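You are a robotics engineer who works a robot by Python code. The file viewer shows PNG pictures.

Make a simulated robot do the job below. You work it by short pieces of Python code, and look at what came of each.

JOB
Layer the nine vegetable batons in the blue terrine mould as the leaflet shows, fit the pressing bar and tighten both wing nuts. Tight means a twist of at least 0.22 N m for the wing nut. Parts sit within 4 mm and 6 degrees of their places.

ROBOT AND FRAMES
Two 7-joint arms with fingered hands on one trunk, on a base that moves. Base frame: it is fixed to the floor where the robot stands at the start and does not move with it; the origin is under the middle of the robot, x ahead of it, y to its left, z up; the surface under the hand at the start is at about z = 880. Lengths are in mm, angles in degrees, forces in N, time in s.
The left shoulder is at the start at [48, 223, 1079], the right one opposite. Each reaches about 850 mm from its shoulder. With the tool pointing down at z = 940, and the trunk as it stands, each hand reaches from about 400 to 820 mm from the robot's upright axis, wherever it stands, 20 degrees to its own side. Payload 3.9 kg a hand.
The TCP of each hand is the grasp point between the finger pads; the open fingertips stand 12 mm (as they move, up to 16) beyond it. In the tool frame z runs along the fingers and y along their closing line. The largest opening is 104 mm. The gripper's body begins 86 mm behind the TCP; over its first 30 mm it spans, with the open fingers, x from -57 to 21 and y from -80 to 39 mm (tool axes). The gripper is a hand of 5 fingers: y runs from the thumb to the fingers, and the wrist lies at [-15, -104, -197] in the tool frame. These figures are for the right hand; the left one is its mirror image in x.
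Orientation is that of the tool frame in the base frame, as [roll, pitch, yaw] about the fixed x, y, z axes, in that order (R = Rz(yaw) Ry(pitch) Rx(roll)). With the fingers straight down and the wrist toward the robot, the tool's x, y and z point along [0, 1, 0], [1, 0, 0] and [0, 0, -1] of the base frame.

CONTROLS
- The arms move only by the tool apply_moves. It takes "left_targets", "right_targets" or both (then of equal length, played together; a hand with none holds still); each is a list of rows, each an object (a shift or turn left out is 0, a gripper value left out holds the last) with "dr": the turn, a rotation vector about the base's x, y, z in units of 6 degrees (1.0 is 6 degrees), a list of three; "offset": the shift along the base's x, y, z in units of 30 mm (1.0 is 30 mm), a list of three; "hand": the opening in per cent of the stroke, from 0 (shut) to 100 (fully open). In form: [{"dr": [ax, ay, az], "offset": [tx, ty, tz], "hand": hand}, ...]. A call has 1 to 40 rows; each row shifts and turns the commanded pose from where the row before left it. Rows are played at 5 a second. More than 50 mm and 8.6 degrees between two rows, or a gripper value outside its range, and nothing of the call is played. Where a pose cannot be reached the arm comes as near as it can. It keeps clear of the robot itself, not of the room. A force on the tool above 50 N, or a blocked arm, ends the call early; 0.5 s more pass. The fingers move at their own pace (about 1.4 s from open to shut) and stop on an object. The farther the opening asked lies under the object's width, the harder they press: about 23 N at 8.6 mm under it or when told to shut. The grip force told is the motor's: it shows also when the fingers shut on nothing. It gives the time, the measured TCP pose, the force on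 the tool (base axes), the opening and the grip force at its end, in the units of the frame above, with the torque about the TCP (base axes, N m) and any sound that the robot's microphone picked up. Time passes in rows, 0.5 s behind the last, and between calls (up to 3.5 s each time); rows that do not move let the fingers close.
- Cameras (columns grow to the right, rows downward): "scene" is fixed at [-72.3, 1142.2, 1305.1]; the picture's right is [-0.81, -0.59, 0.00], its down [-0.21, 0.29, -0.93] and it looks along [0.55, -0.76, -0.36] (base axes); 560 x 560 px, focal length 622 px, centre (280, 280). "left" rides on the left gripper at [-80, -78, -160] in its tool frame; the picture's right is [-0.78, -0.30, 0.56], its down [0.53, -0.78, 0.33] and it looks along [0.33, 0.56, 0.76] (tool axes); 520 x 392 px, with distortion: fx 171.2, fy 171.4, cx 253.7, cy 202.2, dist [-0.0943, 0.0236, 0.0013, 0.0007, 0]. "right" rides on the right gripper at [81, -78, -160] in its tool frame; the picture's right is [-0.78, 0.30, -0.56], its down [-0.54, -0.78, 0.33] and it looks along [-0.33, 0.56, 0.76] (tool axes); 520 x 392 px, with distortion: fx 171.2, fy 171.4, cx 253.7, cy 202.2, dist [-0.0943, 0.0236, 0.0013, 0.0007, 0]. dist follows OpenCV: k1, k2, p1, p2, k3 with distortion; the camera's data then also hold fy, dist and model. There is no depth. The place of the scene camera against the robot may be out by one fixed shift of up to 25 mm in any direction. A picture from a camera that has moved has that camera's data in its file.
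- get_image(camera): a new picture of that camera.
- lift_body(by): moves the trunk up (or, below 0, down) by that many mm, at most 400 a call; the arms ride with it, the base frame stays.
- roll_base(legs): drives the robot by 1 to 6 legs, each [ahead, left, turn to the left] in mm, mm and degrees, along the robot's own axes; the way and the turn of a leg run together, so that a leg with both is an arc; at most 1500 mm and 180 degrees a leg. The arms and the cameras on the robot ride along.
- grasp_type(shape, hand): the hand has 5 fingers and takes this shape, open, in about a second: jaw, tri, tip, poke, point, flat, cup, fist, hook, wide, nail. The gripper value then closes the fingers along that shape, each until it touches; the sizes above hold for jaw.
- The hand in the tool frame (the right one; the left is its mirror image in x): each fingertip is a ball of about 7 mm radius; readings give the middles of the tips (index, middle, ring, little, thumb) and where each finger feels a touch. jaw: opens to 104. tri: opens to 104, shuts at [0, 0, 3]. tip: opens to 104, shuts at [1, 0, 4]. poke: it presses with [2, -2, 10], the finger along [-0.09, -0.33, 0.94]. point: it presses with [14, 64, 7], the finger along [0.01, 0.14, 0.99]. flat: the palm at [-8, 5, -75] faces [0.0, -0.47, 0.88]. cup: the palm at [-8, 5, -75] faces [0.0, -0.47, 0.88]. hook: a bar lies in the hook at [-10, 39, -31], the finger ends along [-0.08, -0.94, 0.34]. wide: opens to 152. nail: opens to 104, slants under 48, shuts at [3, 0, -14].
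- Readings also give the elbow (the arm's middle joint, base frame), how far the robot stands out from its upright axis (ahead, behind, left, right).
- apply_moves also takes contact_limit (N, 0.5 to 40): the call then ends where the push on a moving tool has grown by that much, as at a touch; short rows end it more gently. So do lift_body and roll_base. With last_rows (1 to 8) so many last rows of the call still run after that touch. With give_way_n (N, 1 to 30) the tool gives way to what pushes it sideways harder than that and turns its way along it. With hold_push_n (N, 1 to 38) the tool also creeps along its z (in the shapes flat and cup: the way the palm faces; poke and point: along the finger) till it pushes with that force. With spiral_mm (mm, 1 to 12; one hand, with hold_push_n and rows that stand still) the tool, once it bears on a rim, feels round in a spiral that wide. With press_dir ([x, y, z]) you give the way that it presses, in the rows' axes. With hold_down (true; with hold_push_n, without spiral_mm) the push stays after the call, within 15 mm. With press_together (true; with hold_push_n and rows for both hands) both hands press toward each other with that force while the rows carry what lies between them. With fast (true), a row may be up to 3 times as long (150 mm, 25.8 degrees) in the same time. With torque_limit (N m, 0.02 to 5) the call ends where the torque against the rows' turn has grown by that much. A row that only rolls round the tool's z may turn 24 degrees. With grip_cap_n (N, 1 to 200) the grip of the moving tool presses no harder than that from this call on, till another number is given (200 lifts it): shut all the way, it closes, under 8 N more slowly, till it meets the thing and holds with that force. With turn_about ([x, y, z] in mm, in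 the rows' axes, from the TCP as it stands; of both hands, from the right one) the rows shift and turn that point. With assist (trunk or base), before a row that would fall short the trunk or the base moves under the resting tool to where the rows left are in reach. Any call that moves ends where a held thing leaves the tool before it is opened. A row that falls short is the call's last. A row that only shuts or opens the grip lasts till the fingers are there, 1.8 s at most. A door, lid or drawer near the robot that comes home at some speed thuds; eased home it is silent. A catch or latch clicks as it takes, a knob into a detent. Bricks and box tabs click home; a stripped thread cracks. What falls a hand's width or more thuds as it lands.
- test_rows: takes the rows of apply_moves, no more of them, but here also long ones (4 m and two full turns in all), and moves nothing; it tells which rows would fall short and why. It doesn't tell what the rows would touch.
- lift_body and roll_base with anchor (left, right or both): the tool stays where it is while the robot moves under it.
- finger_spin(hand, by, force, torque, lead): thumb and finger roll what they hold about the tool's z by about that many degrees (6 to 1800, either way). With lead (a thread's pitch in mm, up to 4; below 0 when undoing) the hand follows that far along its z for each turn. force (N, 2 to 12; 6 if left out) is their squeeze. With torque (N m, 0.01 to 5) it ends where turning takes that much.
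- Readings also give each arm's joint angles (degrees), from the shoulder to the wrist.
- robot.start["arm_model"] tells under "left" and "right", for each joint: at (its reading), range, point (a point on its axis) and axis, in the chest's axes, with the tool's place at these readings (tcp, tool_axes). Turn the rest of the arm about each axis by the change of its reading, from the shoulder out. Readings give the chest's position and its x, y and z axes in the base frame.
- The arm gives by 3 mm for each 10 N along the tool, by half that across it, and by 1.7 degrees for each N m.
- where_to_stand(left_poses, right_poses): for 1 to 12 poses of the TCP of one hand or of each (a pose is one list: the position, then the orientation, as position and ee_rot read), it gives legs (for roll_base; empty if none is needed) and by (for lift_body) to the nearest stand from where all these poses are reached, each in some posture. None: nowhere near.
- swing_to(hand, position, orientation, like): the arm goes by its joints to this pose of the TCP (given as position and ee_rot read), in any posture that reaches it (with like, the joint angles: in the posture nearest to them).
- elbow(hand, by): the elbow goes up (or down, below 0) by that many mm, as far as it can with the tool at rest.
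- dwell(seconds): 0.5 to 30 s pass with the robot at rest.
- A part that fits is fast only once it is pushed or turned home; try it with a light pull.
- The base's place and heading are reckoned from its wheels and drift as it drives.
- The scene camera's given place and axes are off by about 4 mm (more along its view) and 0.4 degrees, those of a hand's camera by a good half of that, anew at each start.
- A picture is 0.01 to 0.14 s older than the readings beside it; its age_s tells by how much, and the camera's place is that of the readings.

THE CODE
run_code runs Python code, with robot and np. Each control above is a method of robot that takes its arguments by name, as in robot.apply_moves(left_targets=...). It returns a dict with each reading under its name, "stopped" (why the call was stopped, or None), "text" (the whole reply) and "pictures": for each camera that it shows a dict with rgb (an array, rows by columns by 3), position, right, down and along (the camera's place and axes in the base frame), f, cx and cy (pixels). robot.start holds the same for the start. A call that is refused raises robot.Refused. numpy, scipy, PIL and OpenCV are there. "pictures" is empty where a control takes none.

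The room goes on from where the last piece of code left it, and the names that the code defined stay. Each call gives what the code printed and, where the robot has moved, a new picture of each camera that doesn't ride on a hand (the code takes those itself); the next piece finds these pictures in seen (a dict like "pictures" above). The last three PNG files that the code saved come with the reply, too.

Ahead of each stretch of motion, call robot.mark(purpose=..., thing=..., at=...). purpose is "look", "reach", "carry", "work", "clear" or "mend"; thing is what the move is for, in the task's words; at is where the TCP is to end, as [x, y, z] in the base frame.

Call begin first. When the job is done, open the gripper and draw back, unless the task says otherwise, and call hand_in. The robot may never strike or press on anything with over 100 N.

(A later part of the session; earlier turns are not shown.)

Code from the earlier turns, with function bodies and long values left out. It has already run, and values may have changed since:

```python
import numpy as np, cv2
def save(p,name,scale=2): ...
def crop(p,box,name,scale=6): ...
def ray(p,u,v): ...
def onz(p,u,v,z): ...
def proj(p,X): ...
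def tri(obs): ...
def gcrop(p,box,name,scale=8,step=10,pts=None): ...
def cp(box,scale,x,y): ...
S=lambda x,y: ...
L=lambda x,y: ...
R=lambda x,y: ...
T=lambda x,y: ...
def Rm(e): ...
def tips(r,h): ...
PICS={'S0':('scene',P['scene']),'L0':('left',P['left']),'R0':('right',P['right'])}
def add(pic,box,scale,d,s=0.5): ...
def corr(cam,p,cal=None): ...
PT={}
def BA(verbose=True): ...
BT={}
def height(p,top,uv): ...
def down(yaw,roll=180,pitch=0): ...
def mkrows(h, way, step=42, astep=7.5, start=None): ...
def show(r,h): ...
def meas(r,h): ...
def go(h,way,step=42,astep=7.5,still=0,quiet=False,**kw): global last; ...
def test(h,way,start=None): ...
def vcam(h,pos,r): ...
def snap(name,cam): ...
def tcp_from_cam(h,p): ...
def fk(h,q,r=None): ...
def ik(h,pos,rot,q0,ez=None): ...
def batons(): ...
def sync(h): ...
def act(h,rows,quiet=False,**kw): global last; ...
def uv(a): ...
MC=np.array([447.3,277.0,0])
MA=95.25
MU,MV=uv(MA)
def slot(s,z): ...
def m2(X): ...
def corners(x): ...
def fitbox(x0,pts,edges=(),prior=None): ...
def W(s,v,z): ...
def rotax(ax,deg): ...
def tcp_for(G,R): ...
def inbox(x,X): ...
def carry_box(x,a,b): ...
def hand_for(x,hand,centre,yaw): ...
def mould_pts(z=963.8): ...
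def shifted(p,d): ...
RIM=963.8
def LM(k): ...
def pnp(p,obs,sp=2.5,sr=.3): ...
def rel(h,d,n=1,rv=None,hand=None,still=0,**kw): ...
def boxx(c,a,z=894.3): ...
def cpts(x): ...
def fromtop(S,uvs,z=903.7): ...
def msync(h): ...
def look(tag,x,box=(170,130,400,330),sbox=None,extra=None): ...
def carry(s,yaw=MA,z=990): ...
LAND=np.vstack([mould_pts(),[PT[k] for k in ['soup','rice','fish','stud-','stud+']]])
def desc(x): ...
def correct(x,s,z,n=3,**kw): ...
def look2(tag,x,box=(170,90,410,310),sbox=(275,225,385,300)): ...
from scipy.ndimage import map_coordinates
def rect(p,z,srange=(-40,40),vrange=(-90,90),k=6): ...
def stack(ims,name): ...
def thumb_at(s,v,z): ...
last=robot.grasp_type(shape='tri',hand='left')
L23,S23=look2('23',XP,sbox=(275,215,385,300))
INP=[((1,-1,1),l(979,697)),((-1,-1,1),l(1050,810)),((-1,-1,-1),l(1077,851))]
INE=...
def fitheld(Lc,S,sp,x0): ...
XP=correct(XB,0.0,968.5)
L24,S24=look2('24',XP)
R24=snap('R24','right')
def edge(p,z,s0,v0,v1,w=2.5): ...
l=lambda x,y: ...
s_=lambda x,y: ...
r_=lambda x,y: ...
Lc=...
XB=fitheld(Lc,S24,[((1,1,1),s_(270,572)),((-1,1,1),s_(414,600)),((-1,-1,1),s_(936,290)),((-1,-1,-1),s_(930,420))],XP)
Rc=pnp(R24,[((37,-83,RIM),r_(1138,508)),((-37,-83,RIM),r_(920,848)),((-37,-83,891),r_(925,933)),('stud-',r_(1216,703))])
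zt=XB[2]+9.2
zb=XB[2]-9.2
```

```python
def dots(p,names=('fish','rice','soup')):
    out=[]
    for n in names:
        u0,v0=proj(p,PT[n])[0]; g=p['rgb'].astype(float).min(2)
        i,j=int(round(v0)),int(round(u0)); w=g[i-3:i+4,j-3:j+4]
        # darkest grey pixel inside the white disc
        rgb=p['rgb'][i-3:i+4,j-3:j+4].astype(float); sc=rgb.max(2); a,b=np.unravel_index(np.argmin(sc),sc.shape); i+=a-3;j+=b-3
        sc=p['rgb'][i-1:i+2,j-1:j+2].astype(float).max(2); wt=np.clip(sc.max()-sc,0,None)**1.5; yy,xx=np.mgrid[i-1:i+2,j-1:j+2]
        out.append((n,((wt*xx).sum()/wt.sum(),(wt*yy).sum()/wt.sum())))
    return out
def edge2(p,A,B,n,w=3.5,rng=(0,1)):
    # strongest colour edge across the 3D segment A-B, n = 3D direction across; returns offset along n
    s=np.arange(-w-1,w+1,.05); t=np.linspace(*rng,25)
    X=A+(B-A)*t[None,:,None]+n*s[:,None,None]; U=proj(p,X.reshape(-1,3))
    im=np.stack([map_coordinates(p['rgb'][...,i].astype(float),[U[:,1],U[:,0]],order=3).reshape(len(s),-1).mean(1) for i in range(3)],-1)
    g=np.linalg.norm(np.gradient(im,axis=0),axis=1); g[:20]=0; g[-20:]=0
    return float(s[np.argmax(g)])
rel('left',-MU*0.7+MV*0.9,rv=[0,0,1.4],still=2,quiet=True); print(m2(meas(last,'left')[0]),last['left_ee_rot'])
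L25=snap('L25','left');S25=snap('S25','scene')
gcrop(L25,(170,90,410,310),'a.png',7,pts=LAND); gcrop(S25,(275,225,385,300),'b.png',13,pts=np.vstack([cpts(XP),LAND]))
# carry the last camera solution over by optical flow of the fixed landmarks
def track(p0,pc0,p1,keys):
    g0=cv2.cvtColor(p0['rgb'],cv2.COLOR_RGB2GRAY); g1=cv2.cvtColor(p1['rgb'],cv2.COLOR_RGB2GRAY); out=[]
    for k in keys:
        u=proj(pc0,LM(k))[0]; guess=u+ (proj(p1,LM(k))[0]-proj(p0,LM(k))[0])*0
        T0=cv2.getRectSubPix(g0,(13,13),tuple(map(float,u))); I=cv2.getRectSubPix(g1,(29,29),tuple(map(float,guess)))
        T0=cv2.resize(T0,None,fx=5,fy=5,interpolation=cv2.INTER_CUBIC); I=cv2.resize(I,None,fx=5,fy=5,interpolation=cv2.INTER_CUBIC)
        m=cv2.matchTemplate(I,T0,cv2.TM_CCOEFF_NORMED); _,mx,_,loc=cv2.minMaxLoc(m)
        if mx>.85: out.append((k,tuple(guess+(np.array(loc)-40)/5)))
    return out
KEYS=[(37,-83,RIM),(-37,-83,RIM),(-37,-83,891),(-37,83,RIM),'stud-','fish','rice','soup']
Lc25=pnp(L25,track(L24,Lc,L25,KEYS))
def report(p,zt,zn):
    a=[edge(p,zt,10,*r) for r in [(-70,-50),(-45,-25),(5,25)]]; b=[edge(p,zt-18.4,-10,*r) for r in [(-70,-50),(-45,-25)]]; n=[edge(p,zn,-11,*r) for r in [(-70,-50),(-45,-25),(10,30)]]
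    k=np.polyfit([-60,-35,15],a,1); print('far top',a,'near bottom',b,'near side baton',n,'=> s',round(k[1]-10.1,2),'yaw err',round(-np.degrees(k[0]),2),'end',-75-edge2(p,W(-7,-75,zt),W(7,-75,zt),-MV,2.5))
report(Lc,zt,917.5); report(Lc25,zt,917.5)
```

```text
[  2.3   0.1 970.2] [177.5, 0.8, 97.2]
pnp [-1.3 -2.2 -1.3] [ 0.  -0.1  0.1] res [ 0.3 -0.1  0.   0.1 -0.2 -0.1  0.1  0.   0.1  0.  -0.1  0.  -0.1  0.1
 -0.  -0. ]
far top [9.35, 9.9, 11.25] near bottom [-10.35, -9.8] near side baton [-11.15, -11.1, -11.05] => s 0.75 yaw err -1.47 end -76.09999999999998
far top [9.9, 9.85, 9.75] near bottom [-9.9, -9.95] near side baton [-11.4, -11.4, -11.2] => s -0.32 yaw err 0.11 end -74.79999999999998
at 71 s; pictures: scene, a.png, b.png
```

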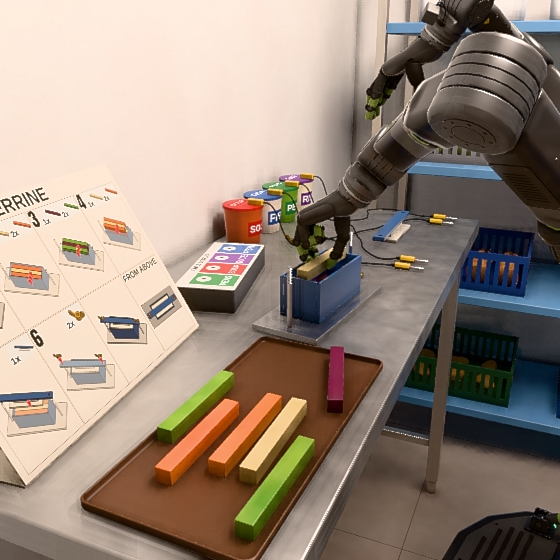

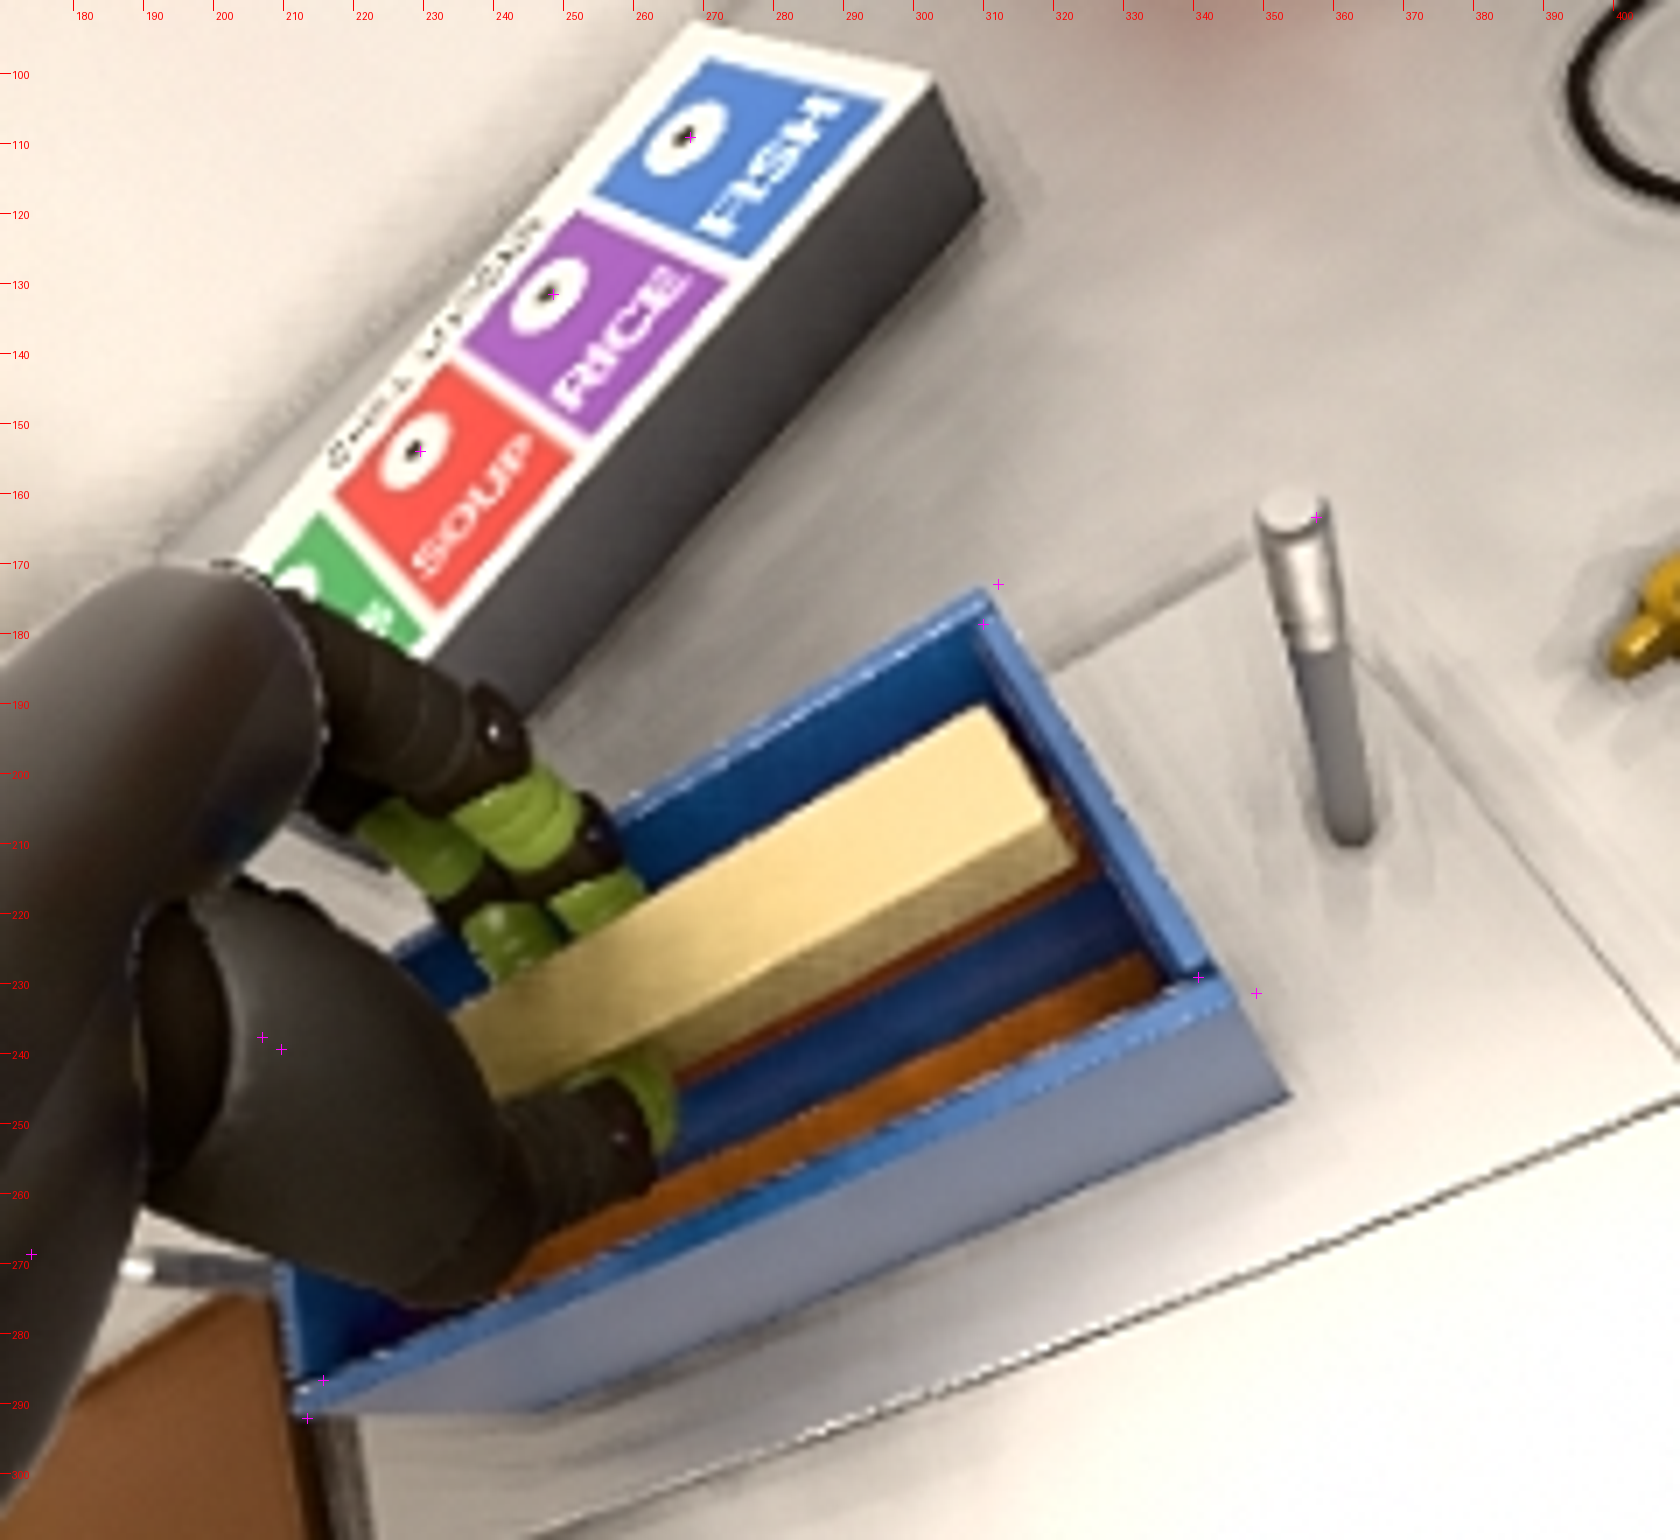

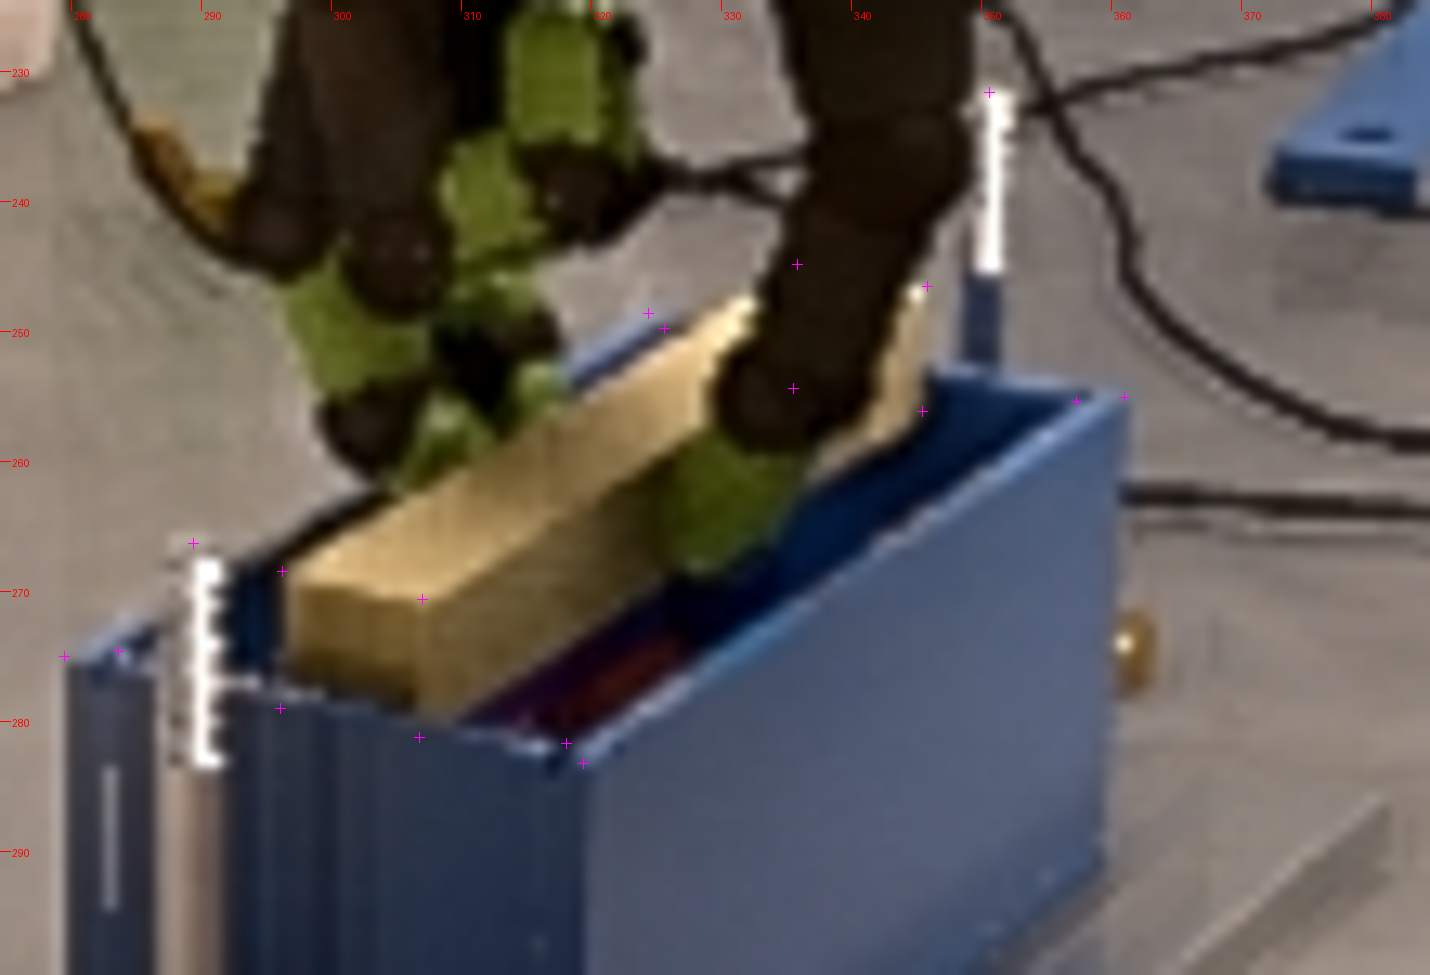

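```python
act('left',[{'hand':0},{'hand':0}],grip_cap_n=3)
L26=snap('L26','left');S26=snap('S26','scene')
Lc26=pnp(L26,track(L24,Lc,L26,KEYS)); report(Lc26,zt,917.5)
gcrop(L26,(170,90,410,310),'a.png',7,pts=LAND); gcrop(S26,(275,225,385,300),'b.png',13,pts=np.vstack([cpts(XP),LAND]))
```

```text
t 72.1 stopped None
  left_position [449.6, 277.4, 970.2]
  left_ee_rot [177.5, 0.8, 97.2]
  left_force [-0.7, -1.0, -0.5]
  left_mean force [0.1, 0.1, -0.44]
  left_moment [-0.02, -0.01, 0.06]
  left_finger_gap 16.4
  left_gripper_force 3.5
  left_shape tri
  left_fingertips [[-9.4, 13.5, 4.4], [8.8, 14.9, 4.6], [25.5, -5.0, -64.4], [37.4, -4.3, -70.1], [-0.2, -16.5, 2.4]]
  left_touch [[-7.4, 8.0, 4.2], [8.7, 8.9, 4.3], None, None, [0.4, -11.3, 3.2]]
  left_joint angles [-11.4, 127.8, 21.9, 129.9, 75.8, -50.0, 78.3]
  left joints allow a turn about the tool's z of [220.0, -110.0]
pnp [-1.2 -2.1 -1.3] [ 0.1 -0.   0. ] res [ 0.3 -0.2  0.1  0.1 -0.2 -0.   0.  -0.1  0.   0.1 -0.   0.  -0.2  0.2
 -0.1  0. ]
far top [9.05, 9.05, 9.1] near bottom [-10.85, -10.65] near side baton [-11.4, -11.4, -11.05] => s -1.01 yaw err -0.04 end -74.79999999999998
at 72 s; pictures: scene, a.png, b.png
```

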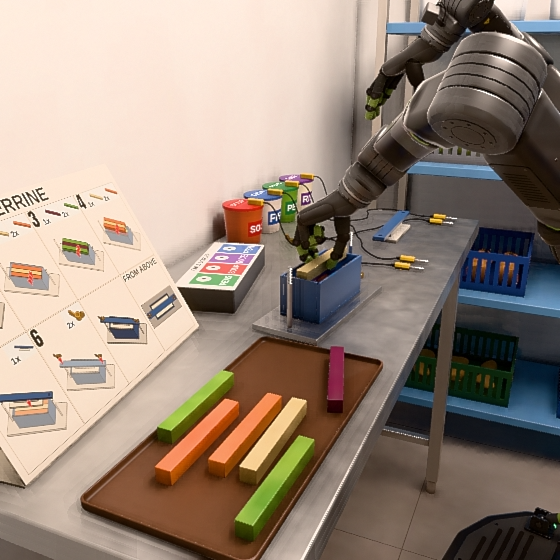

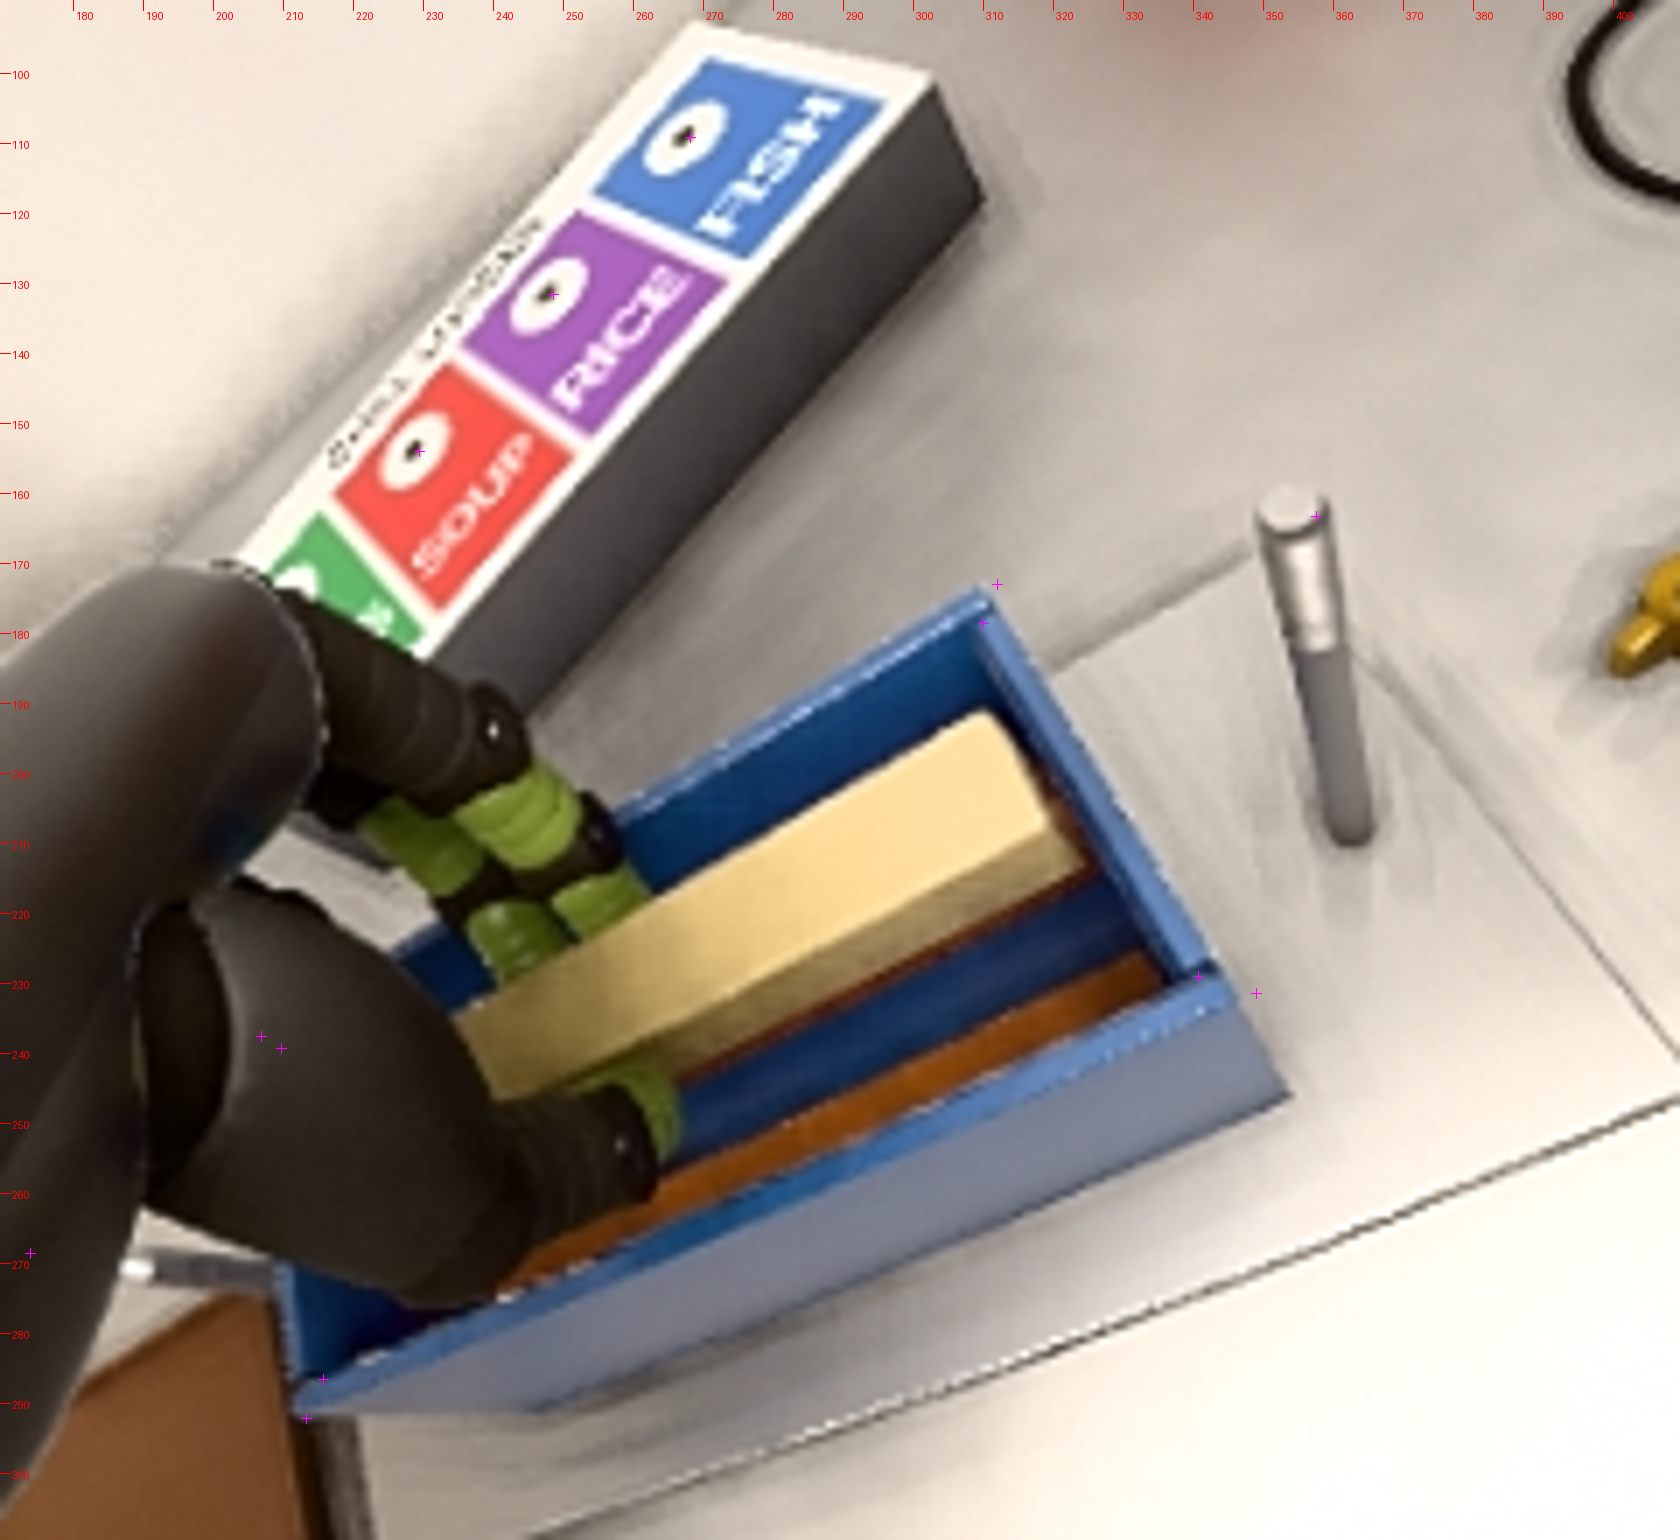

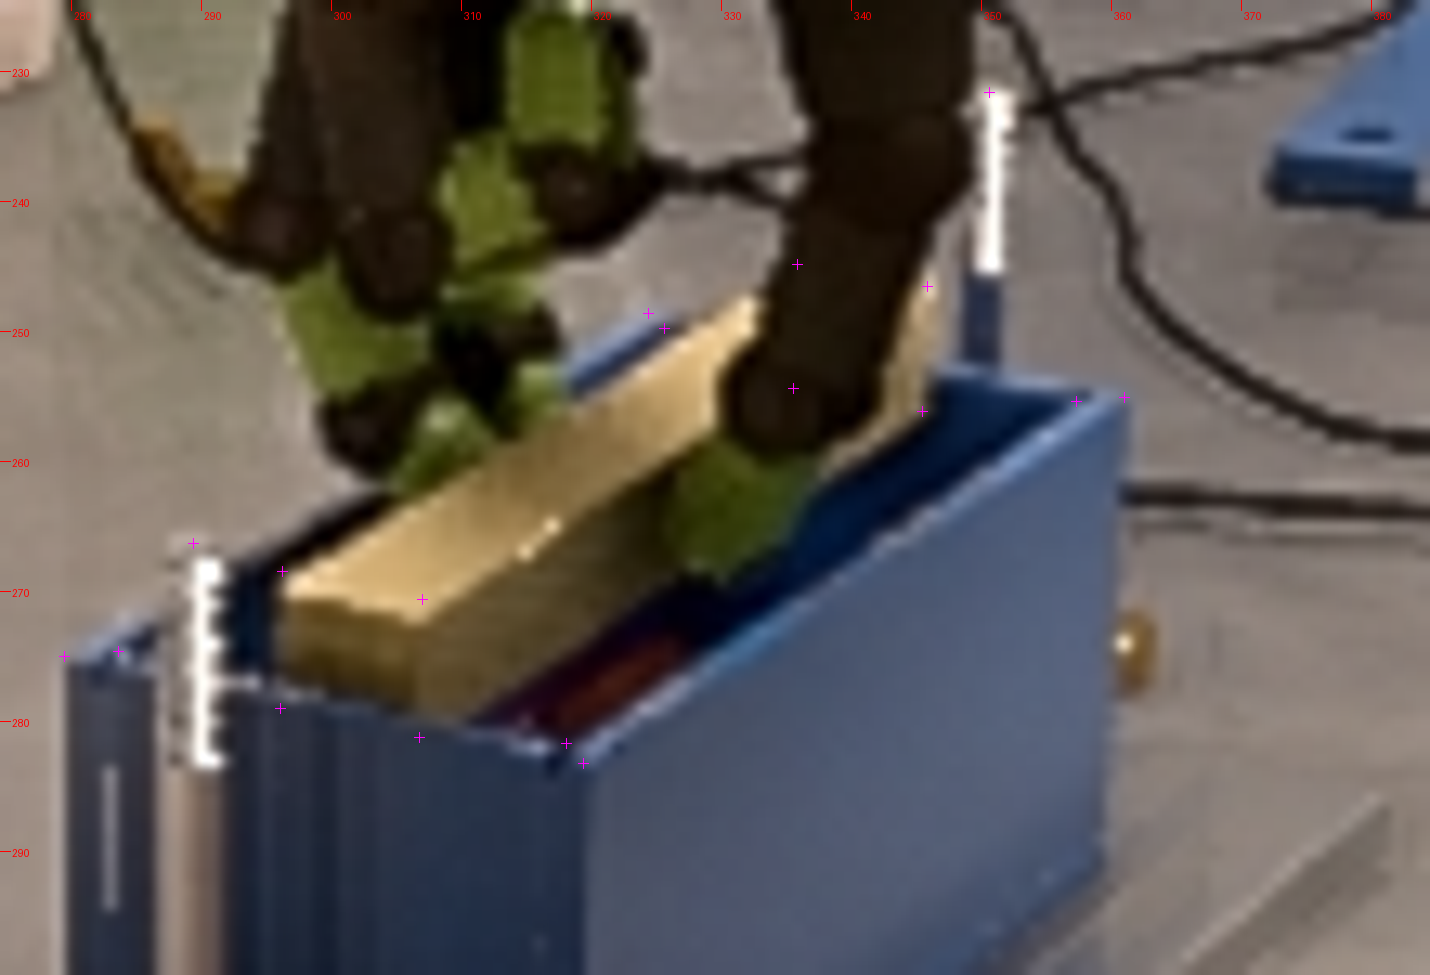

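```python
rv=np.array([0,0,0.55])+0.8*MU
act('left',[{'offset':(MU*0.45/30).tolist(),'dr':(rv/6).tolist()},{'offset':[0,0,0]},{'offset':[0,0,0]},{'offset':[0,0,0]},{'hand':26}])
L27=snap('L27','left');R27=snap('R27','right')
gcrop(L27,(170,90,410,310),'a.png',7); gcrop(R27,(40,150,170,245),'c.png',10)
```

```text
t 74.4 stopped None
  left_position [449.8, 279.8, 970.2]
  left_ee_rot [177.4, 0.2, 97.7]
  left_force [-0.5, 0.7, 0.3]
  left_mean force [0.0, 0.23, -0.48]
  left_moment [0.01, 0.01, -0.03]
  left_finger_gap 26.9
  left_gripper_force 0.0
  left_shape tri
  left_fingertips [[-8.2, 19.8, 4.4], [9.1, 20.7, 3.6], [25.3, -7.9, -56.4], [35.7, -9.3, -61.8], [-0.2, -20.4, 3.1]]
  left_joint angles [-11.7, 128.5, 22.2, 129.9, 75.4, -50.5, 79.2]
  left joints allow a turn about the tool's z of [220.0, -110.0]
at 74 s; pictures: scene, a.png, c.png
```

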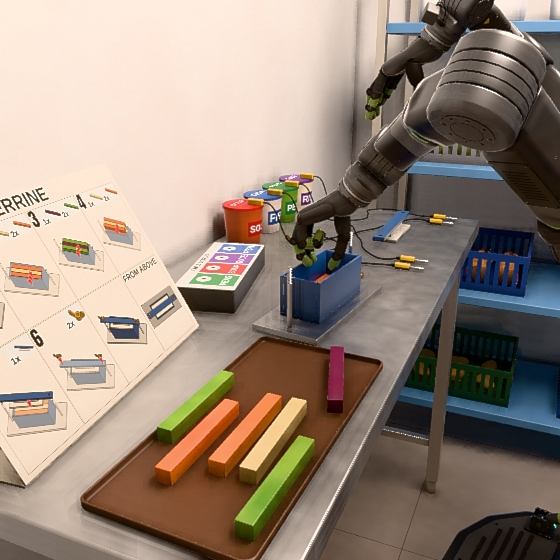

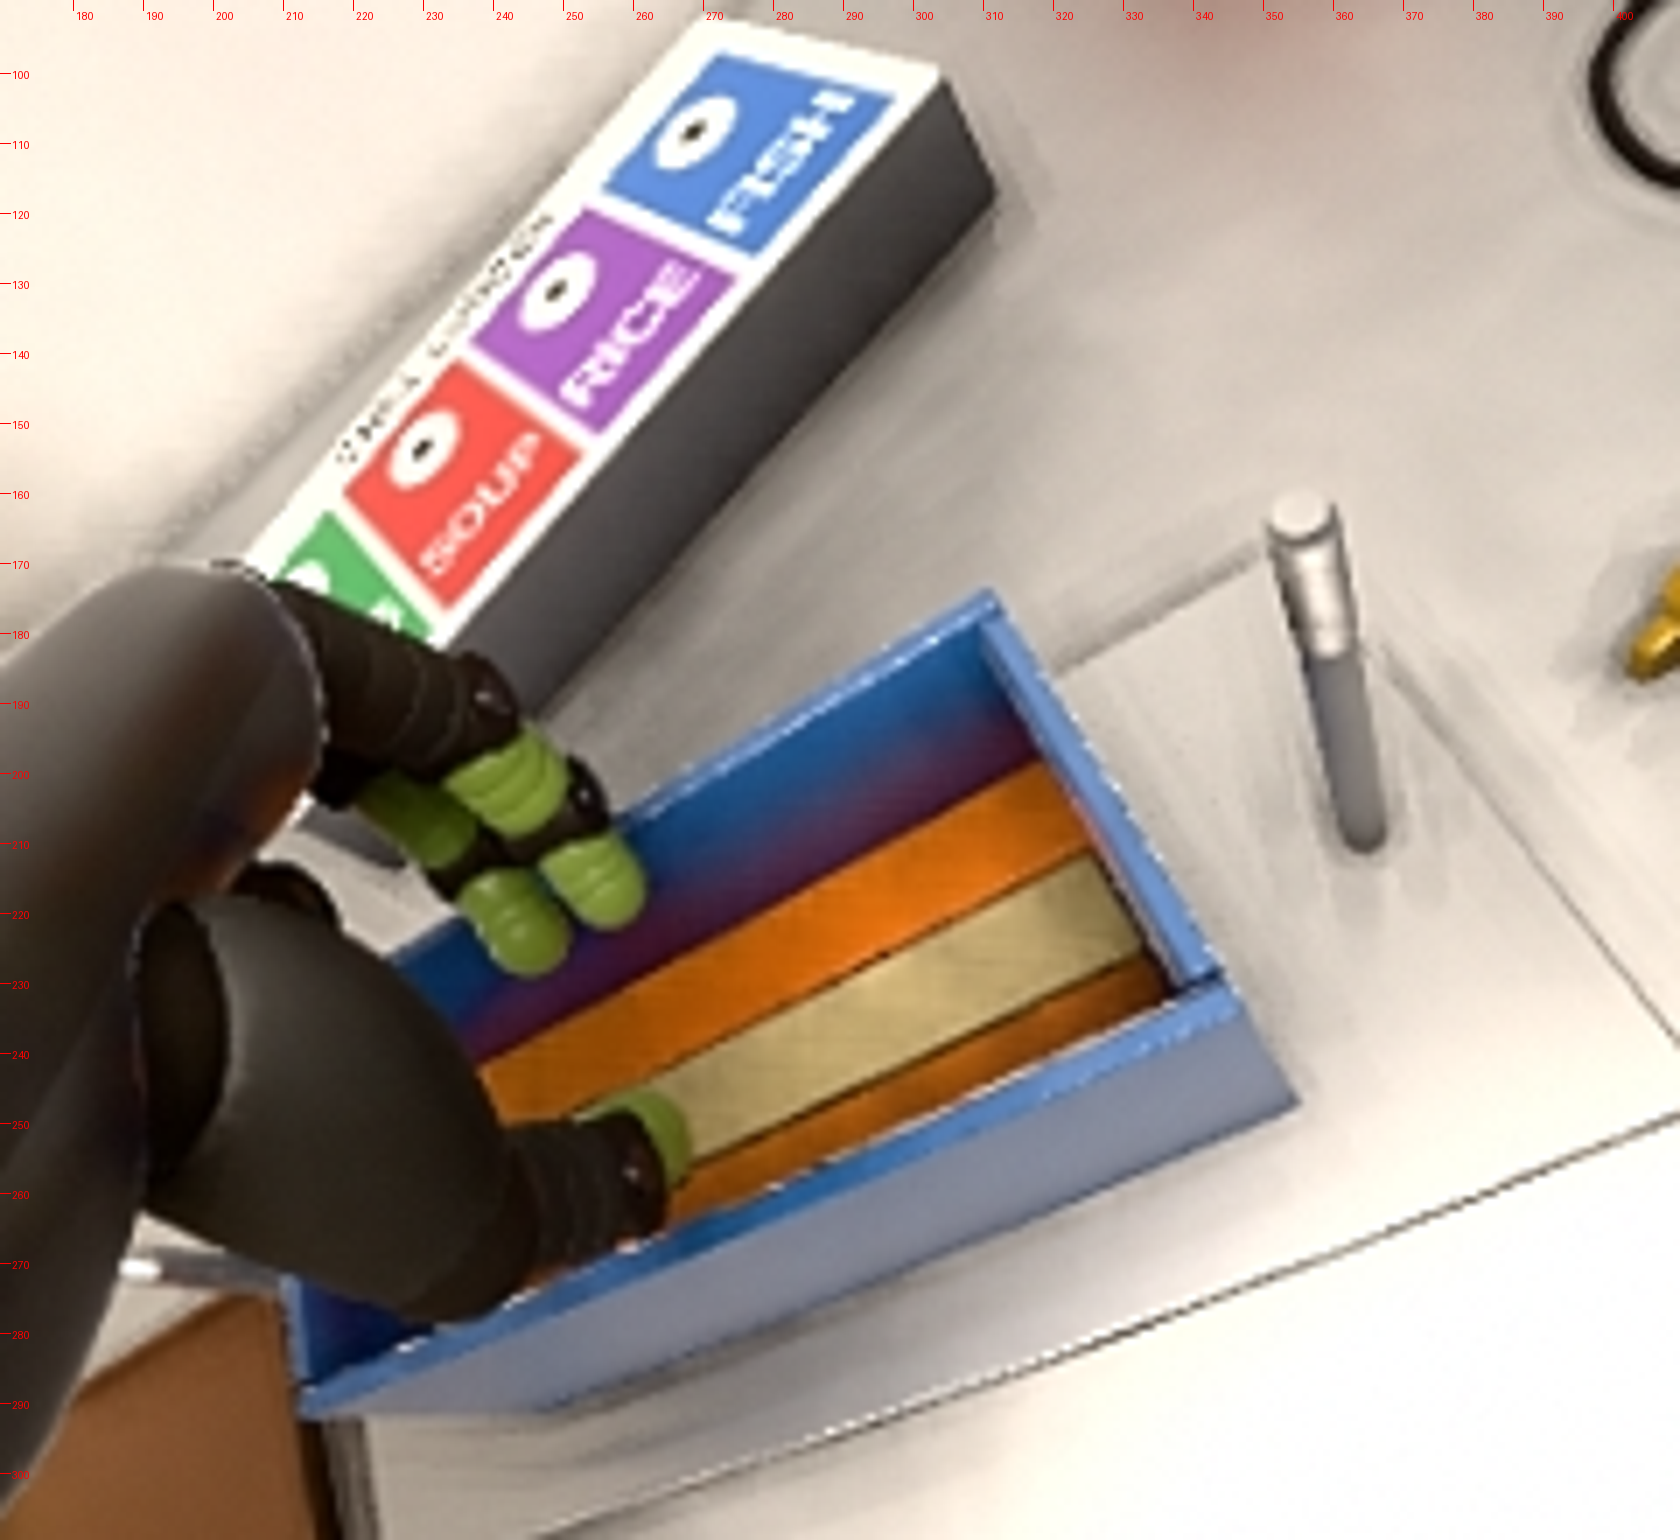

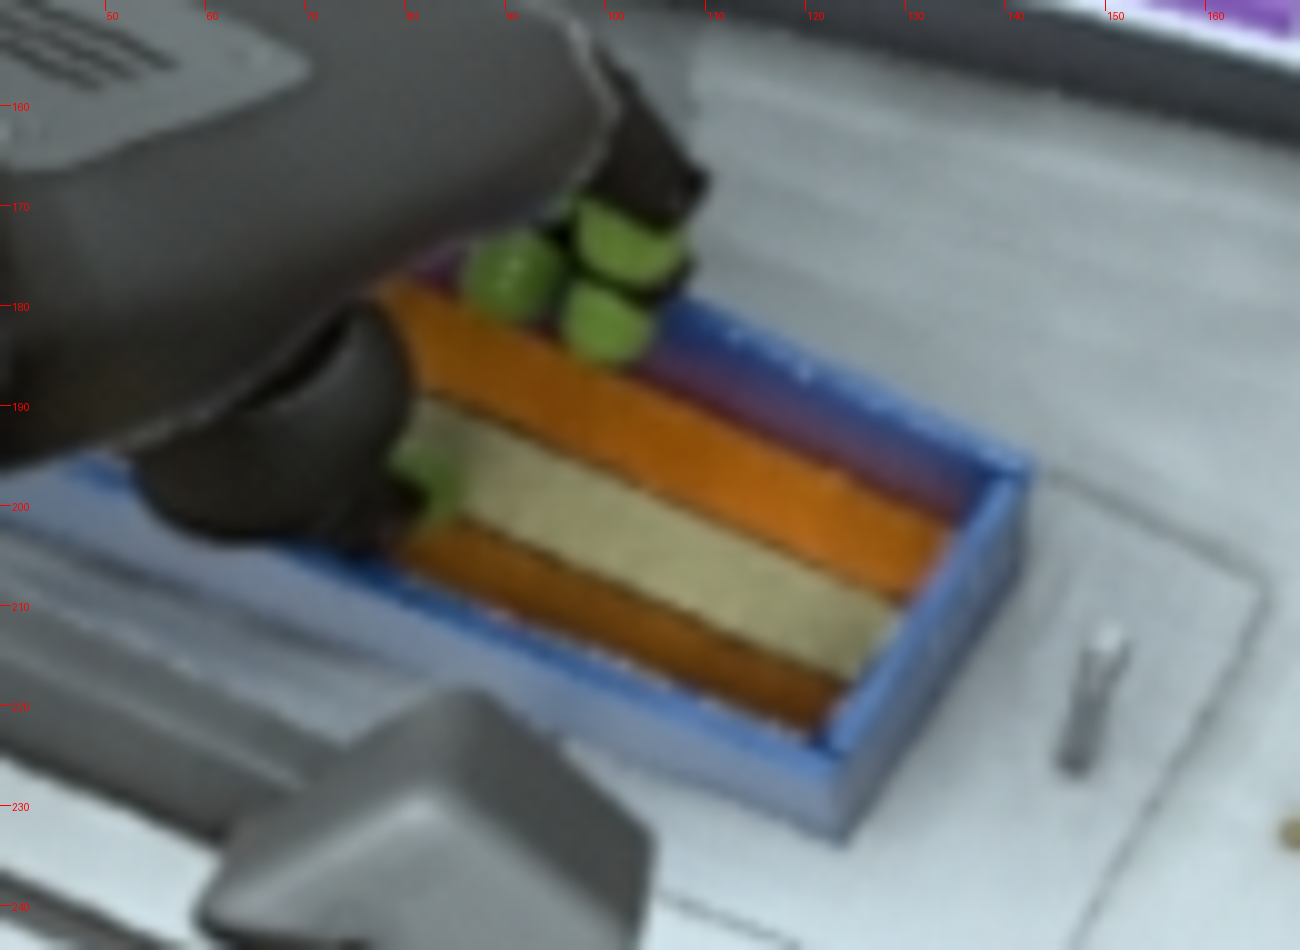

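```python
S27=snap('S27','scene')
c,a=BT['g1']; ub,vb=uv(a)
L21c=corr(*PICS['L21']); L13c=corr(*PICS['L13']); L2c=corr(*PICS['L2'])
gcrop(S27,(90,325,290,490),'a.png',8,pts=cpts(boxx(c,a,894.5)))
gcrop(L21c,(300,200,480,392),'b.png',7,pts=cpts(boxx(c,a,894.5)))
```

```text
at 74 s; pictures: a.png, b.png
```

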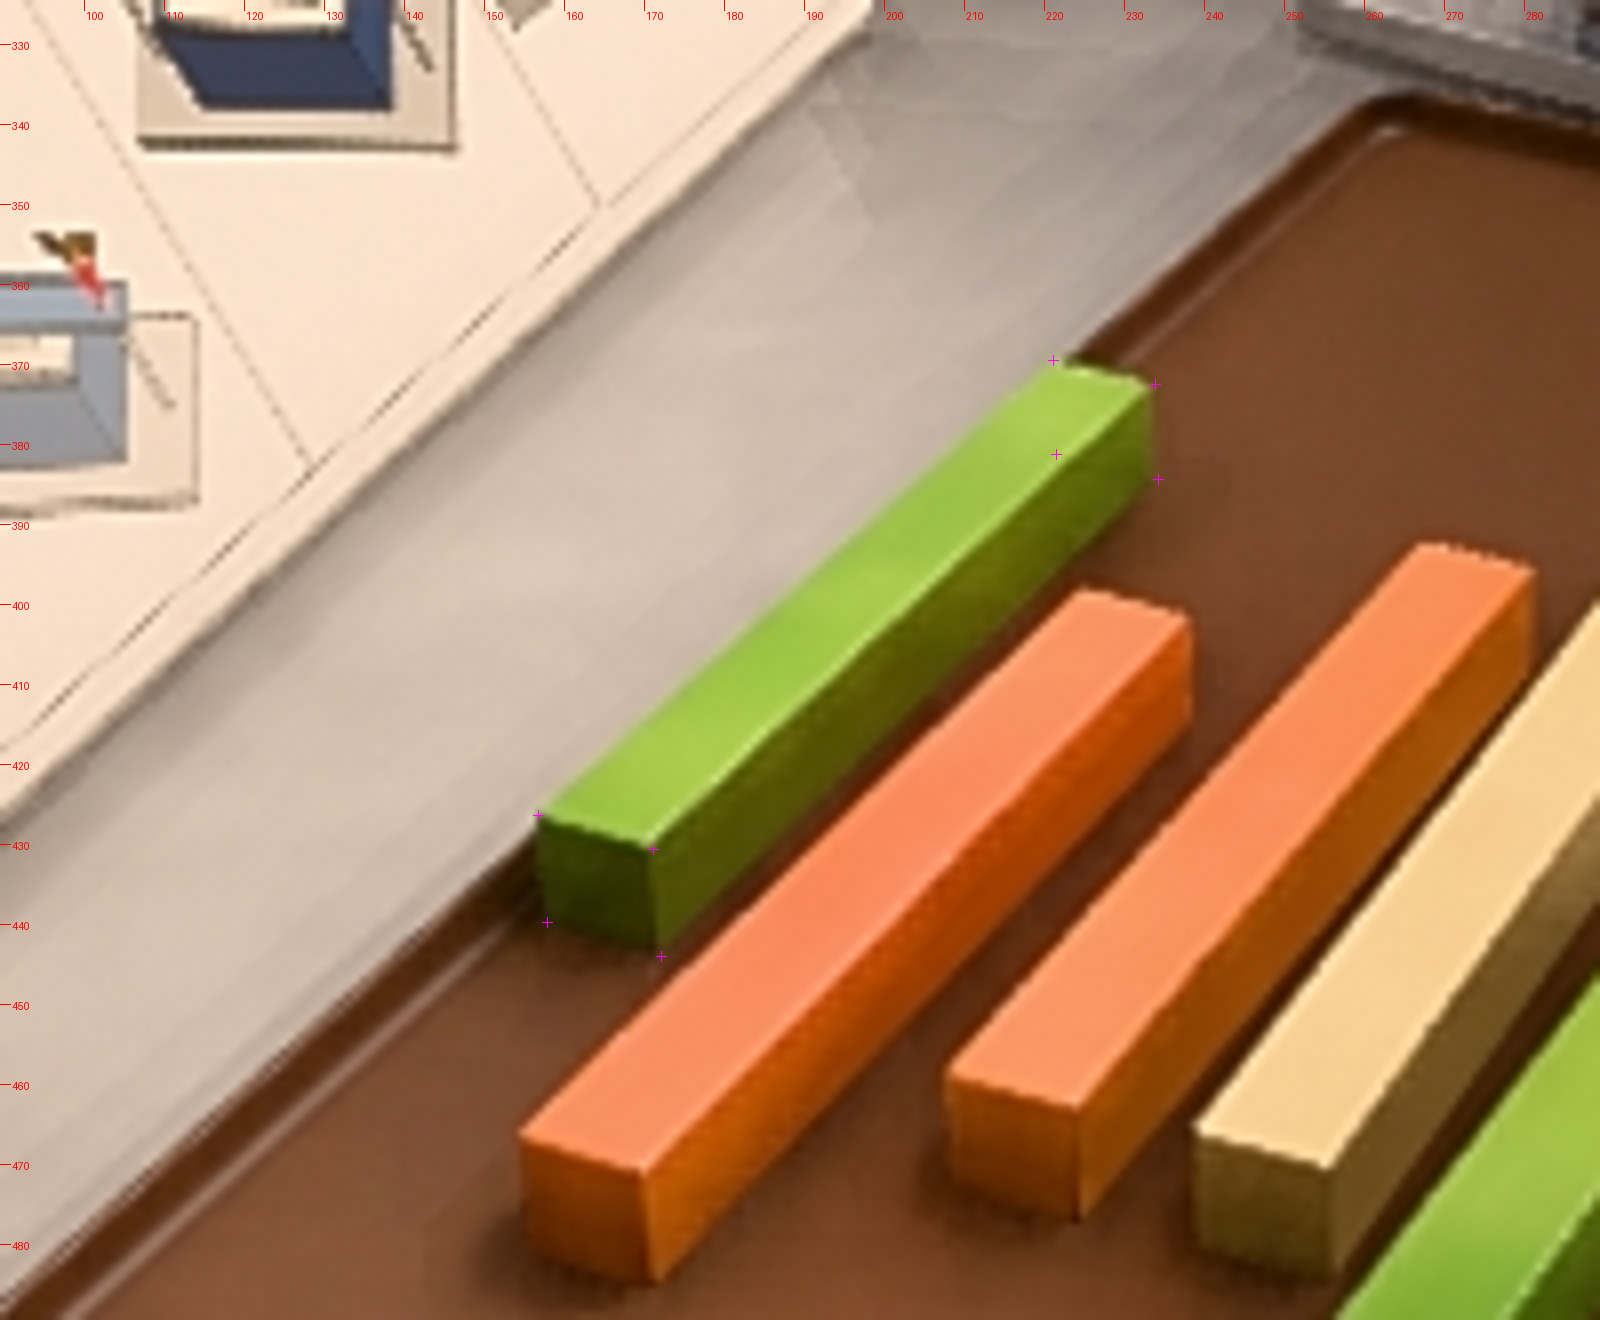

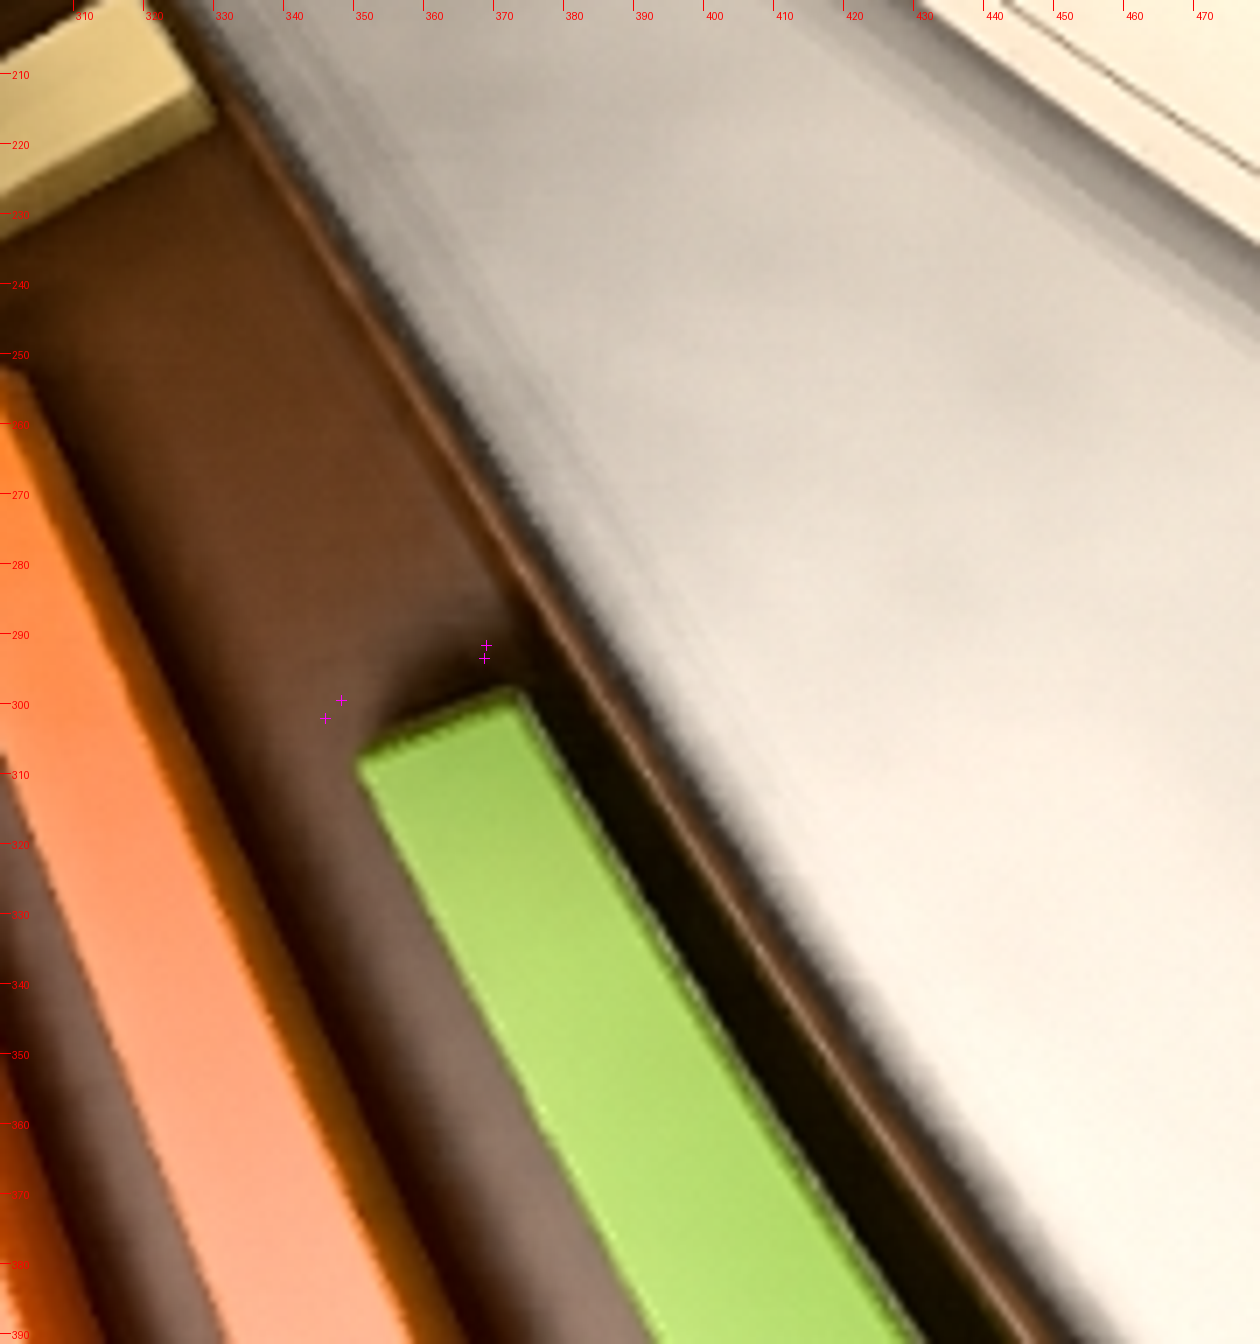

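```python
for q in [(0,1297),(530,848),(1075,358)]:
    X=onz(S27,*cp((90,325),8,*q),892.5); print((X-c)@ub,(X-c)@vb)
robot.mark(purpose='reach',thing='green baton',at=[float(c[0]-9),float(c[1]-2),900.0])
def leave_to(c,a,z=926,hand=27):
    p0=msync('left')[0]
    go('left',[(p0+[0,2,40],None,hand,20),(W(0,130,1032),down((MA+a)/2)),([c[0]+4,c[1]-30,985],down(a)),([c[0],c[1],z],down(a),hand,20)],still=2)
leave_to(c,a)
L28,S28=look('28',boxx(c,a,894.5))
```

```text
19.835739598208256 180.80364625671993
16.74072756130394 68.98857602716386
17.454385657996934 -94.88215885495104
t 78.3 stopped None
  left_position [391.7, 655.1, 927.0]
  left_ee_rot [-179.9, 0.0, 100.8]
  left_force [0.8, 0.8, 0.5]
  left_mean force [0.57, -0.21, 0.03]
  left_moment [-0.01, 0.03, -0.01]
  left_finger_gap 28.0
  left_gripper_force 0.0
  left_shape tri
  left_fingertips [[-9.1, 21.0, 4.2], [9.1, 20.7, 3.6], [25.1, -7.3, -56.2], [36.2, -8.0, -61.5], [0.0, -22.3, 3.4]]
  left_joint angles [51.5, 106.4, -50.9, 86.3, 106.2, -48.5, -7.4]
  left joints allow a turn about the tool's z of [80.0, -90.0]
  rows 19 cmd [393.8 653.5 926. ] err [-2.1  1.6  1. ]
cam tcp [390.6 654.4 925.2] elbow [3.0, 542.2, 1146.9]
sbox (np.int64(118), np.int64(323), np.int64(278), np.int64(463))
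at 78 s; pictures: scene, a.png, b.png
```

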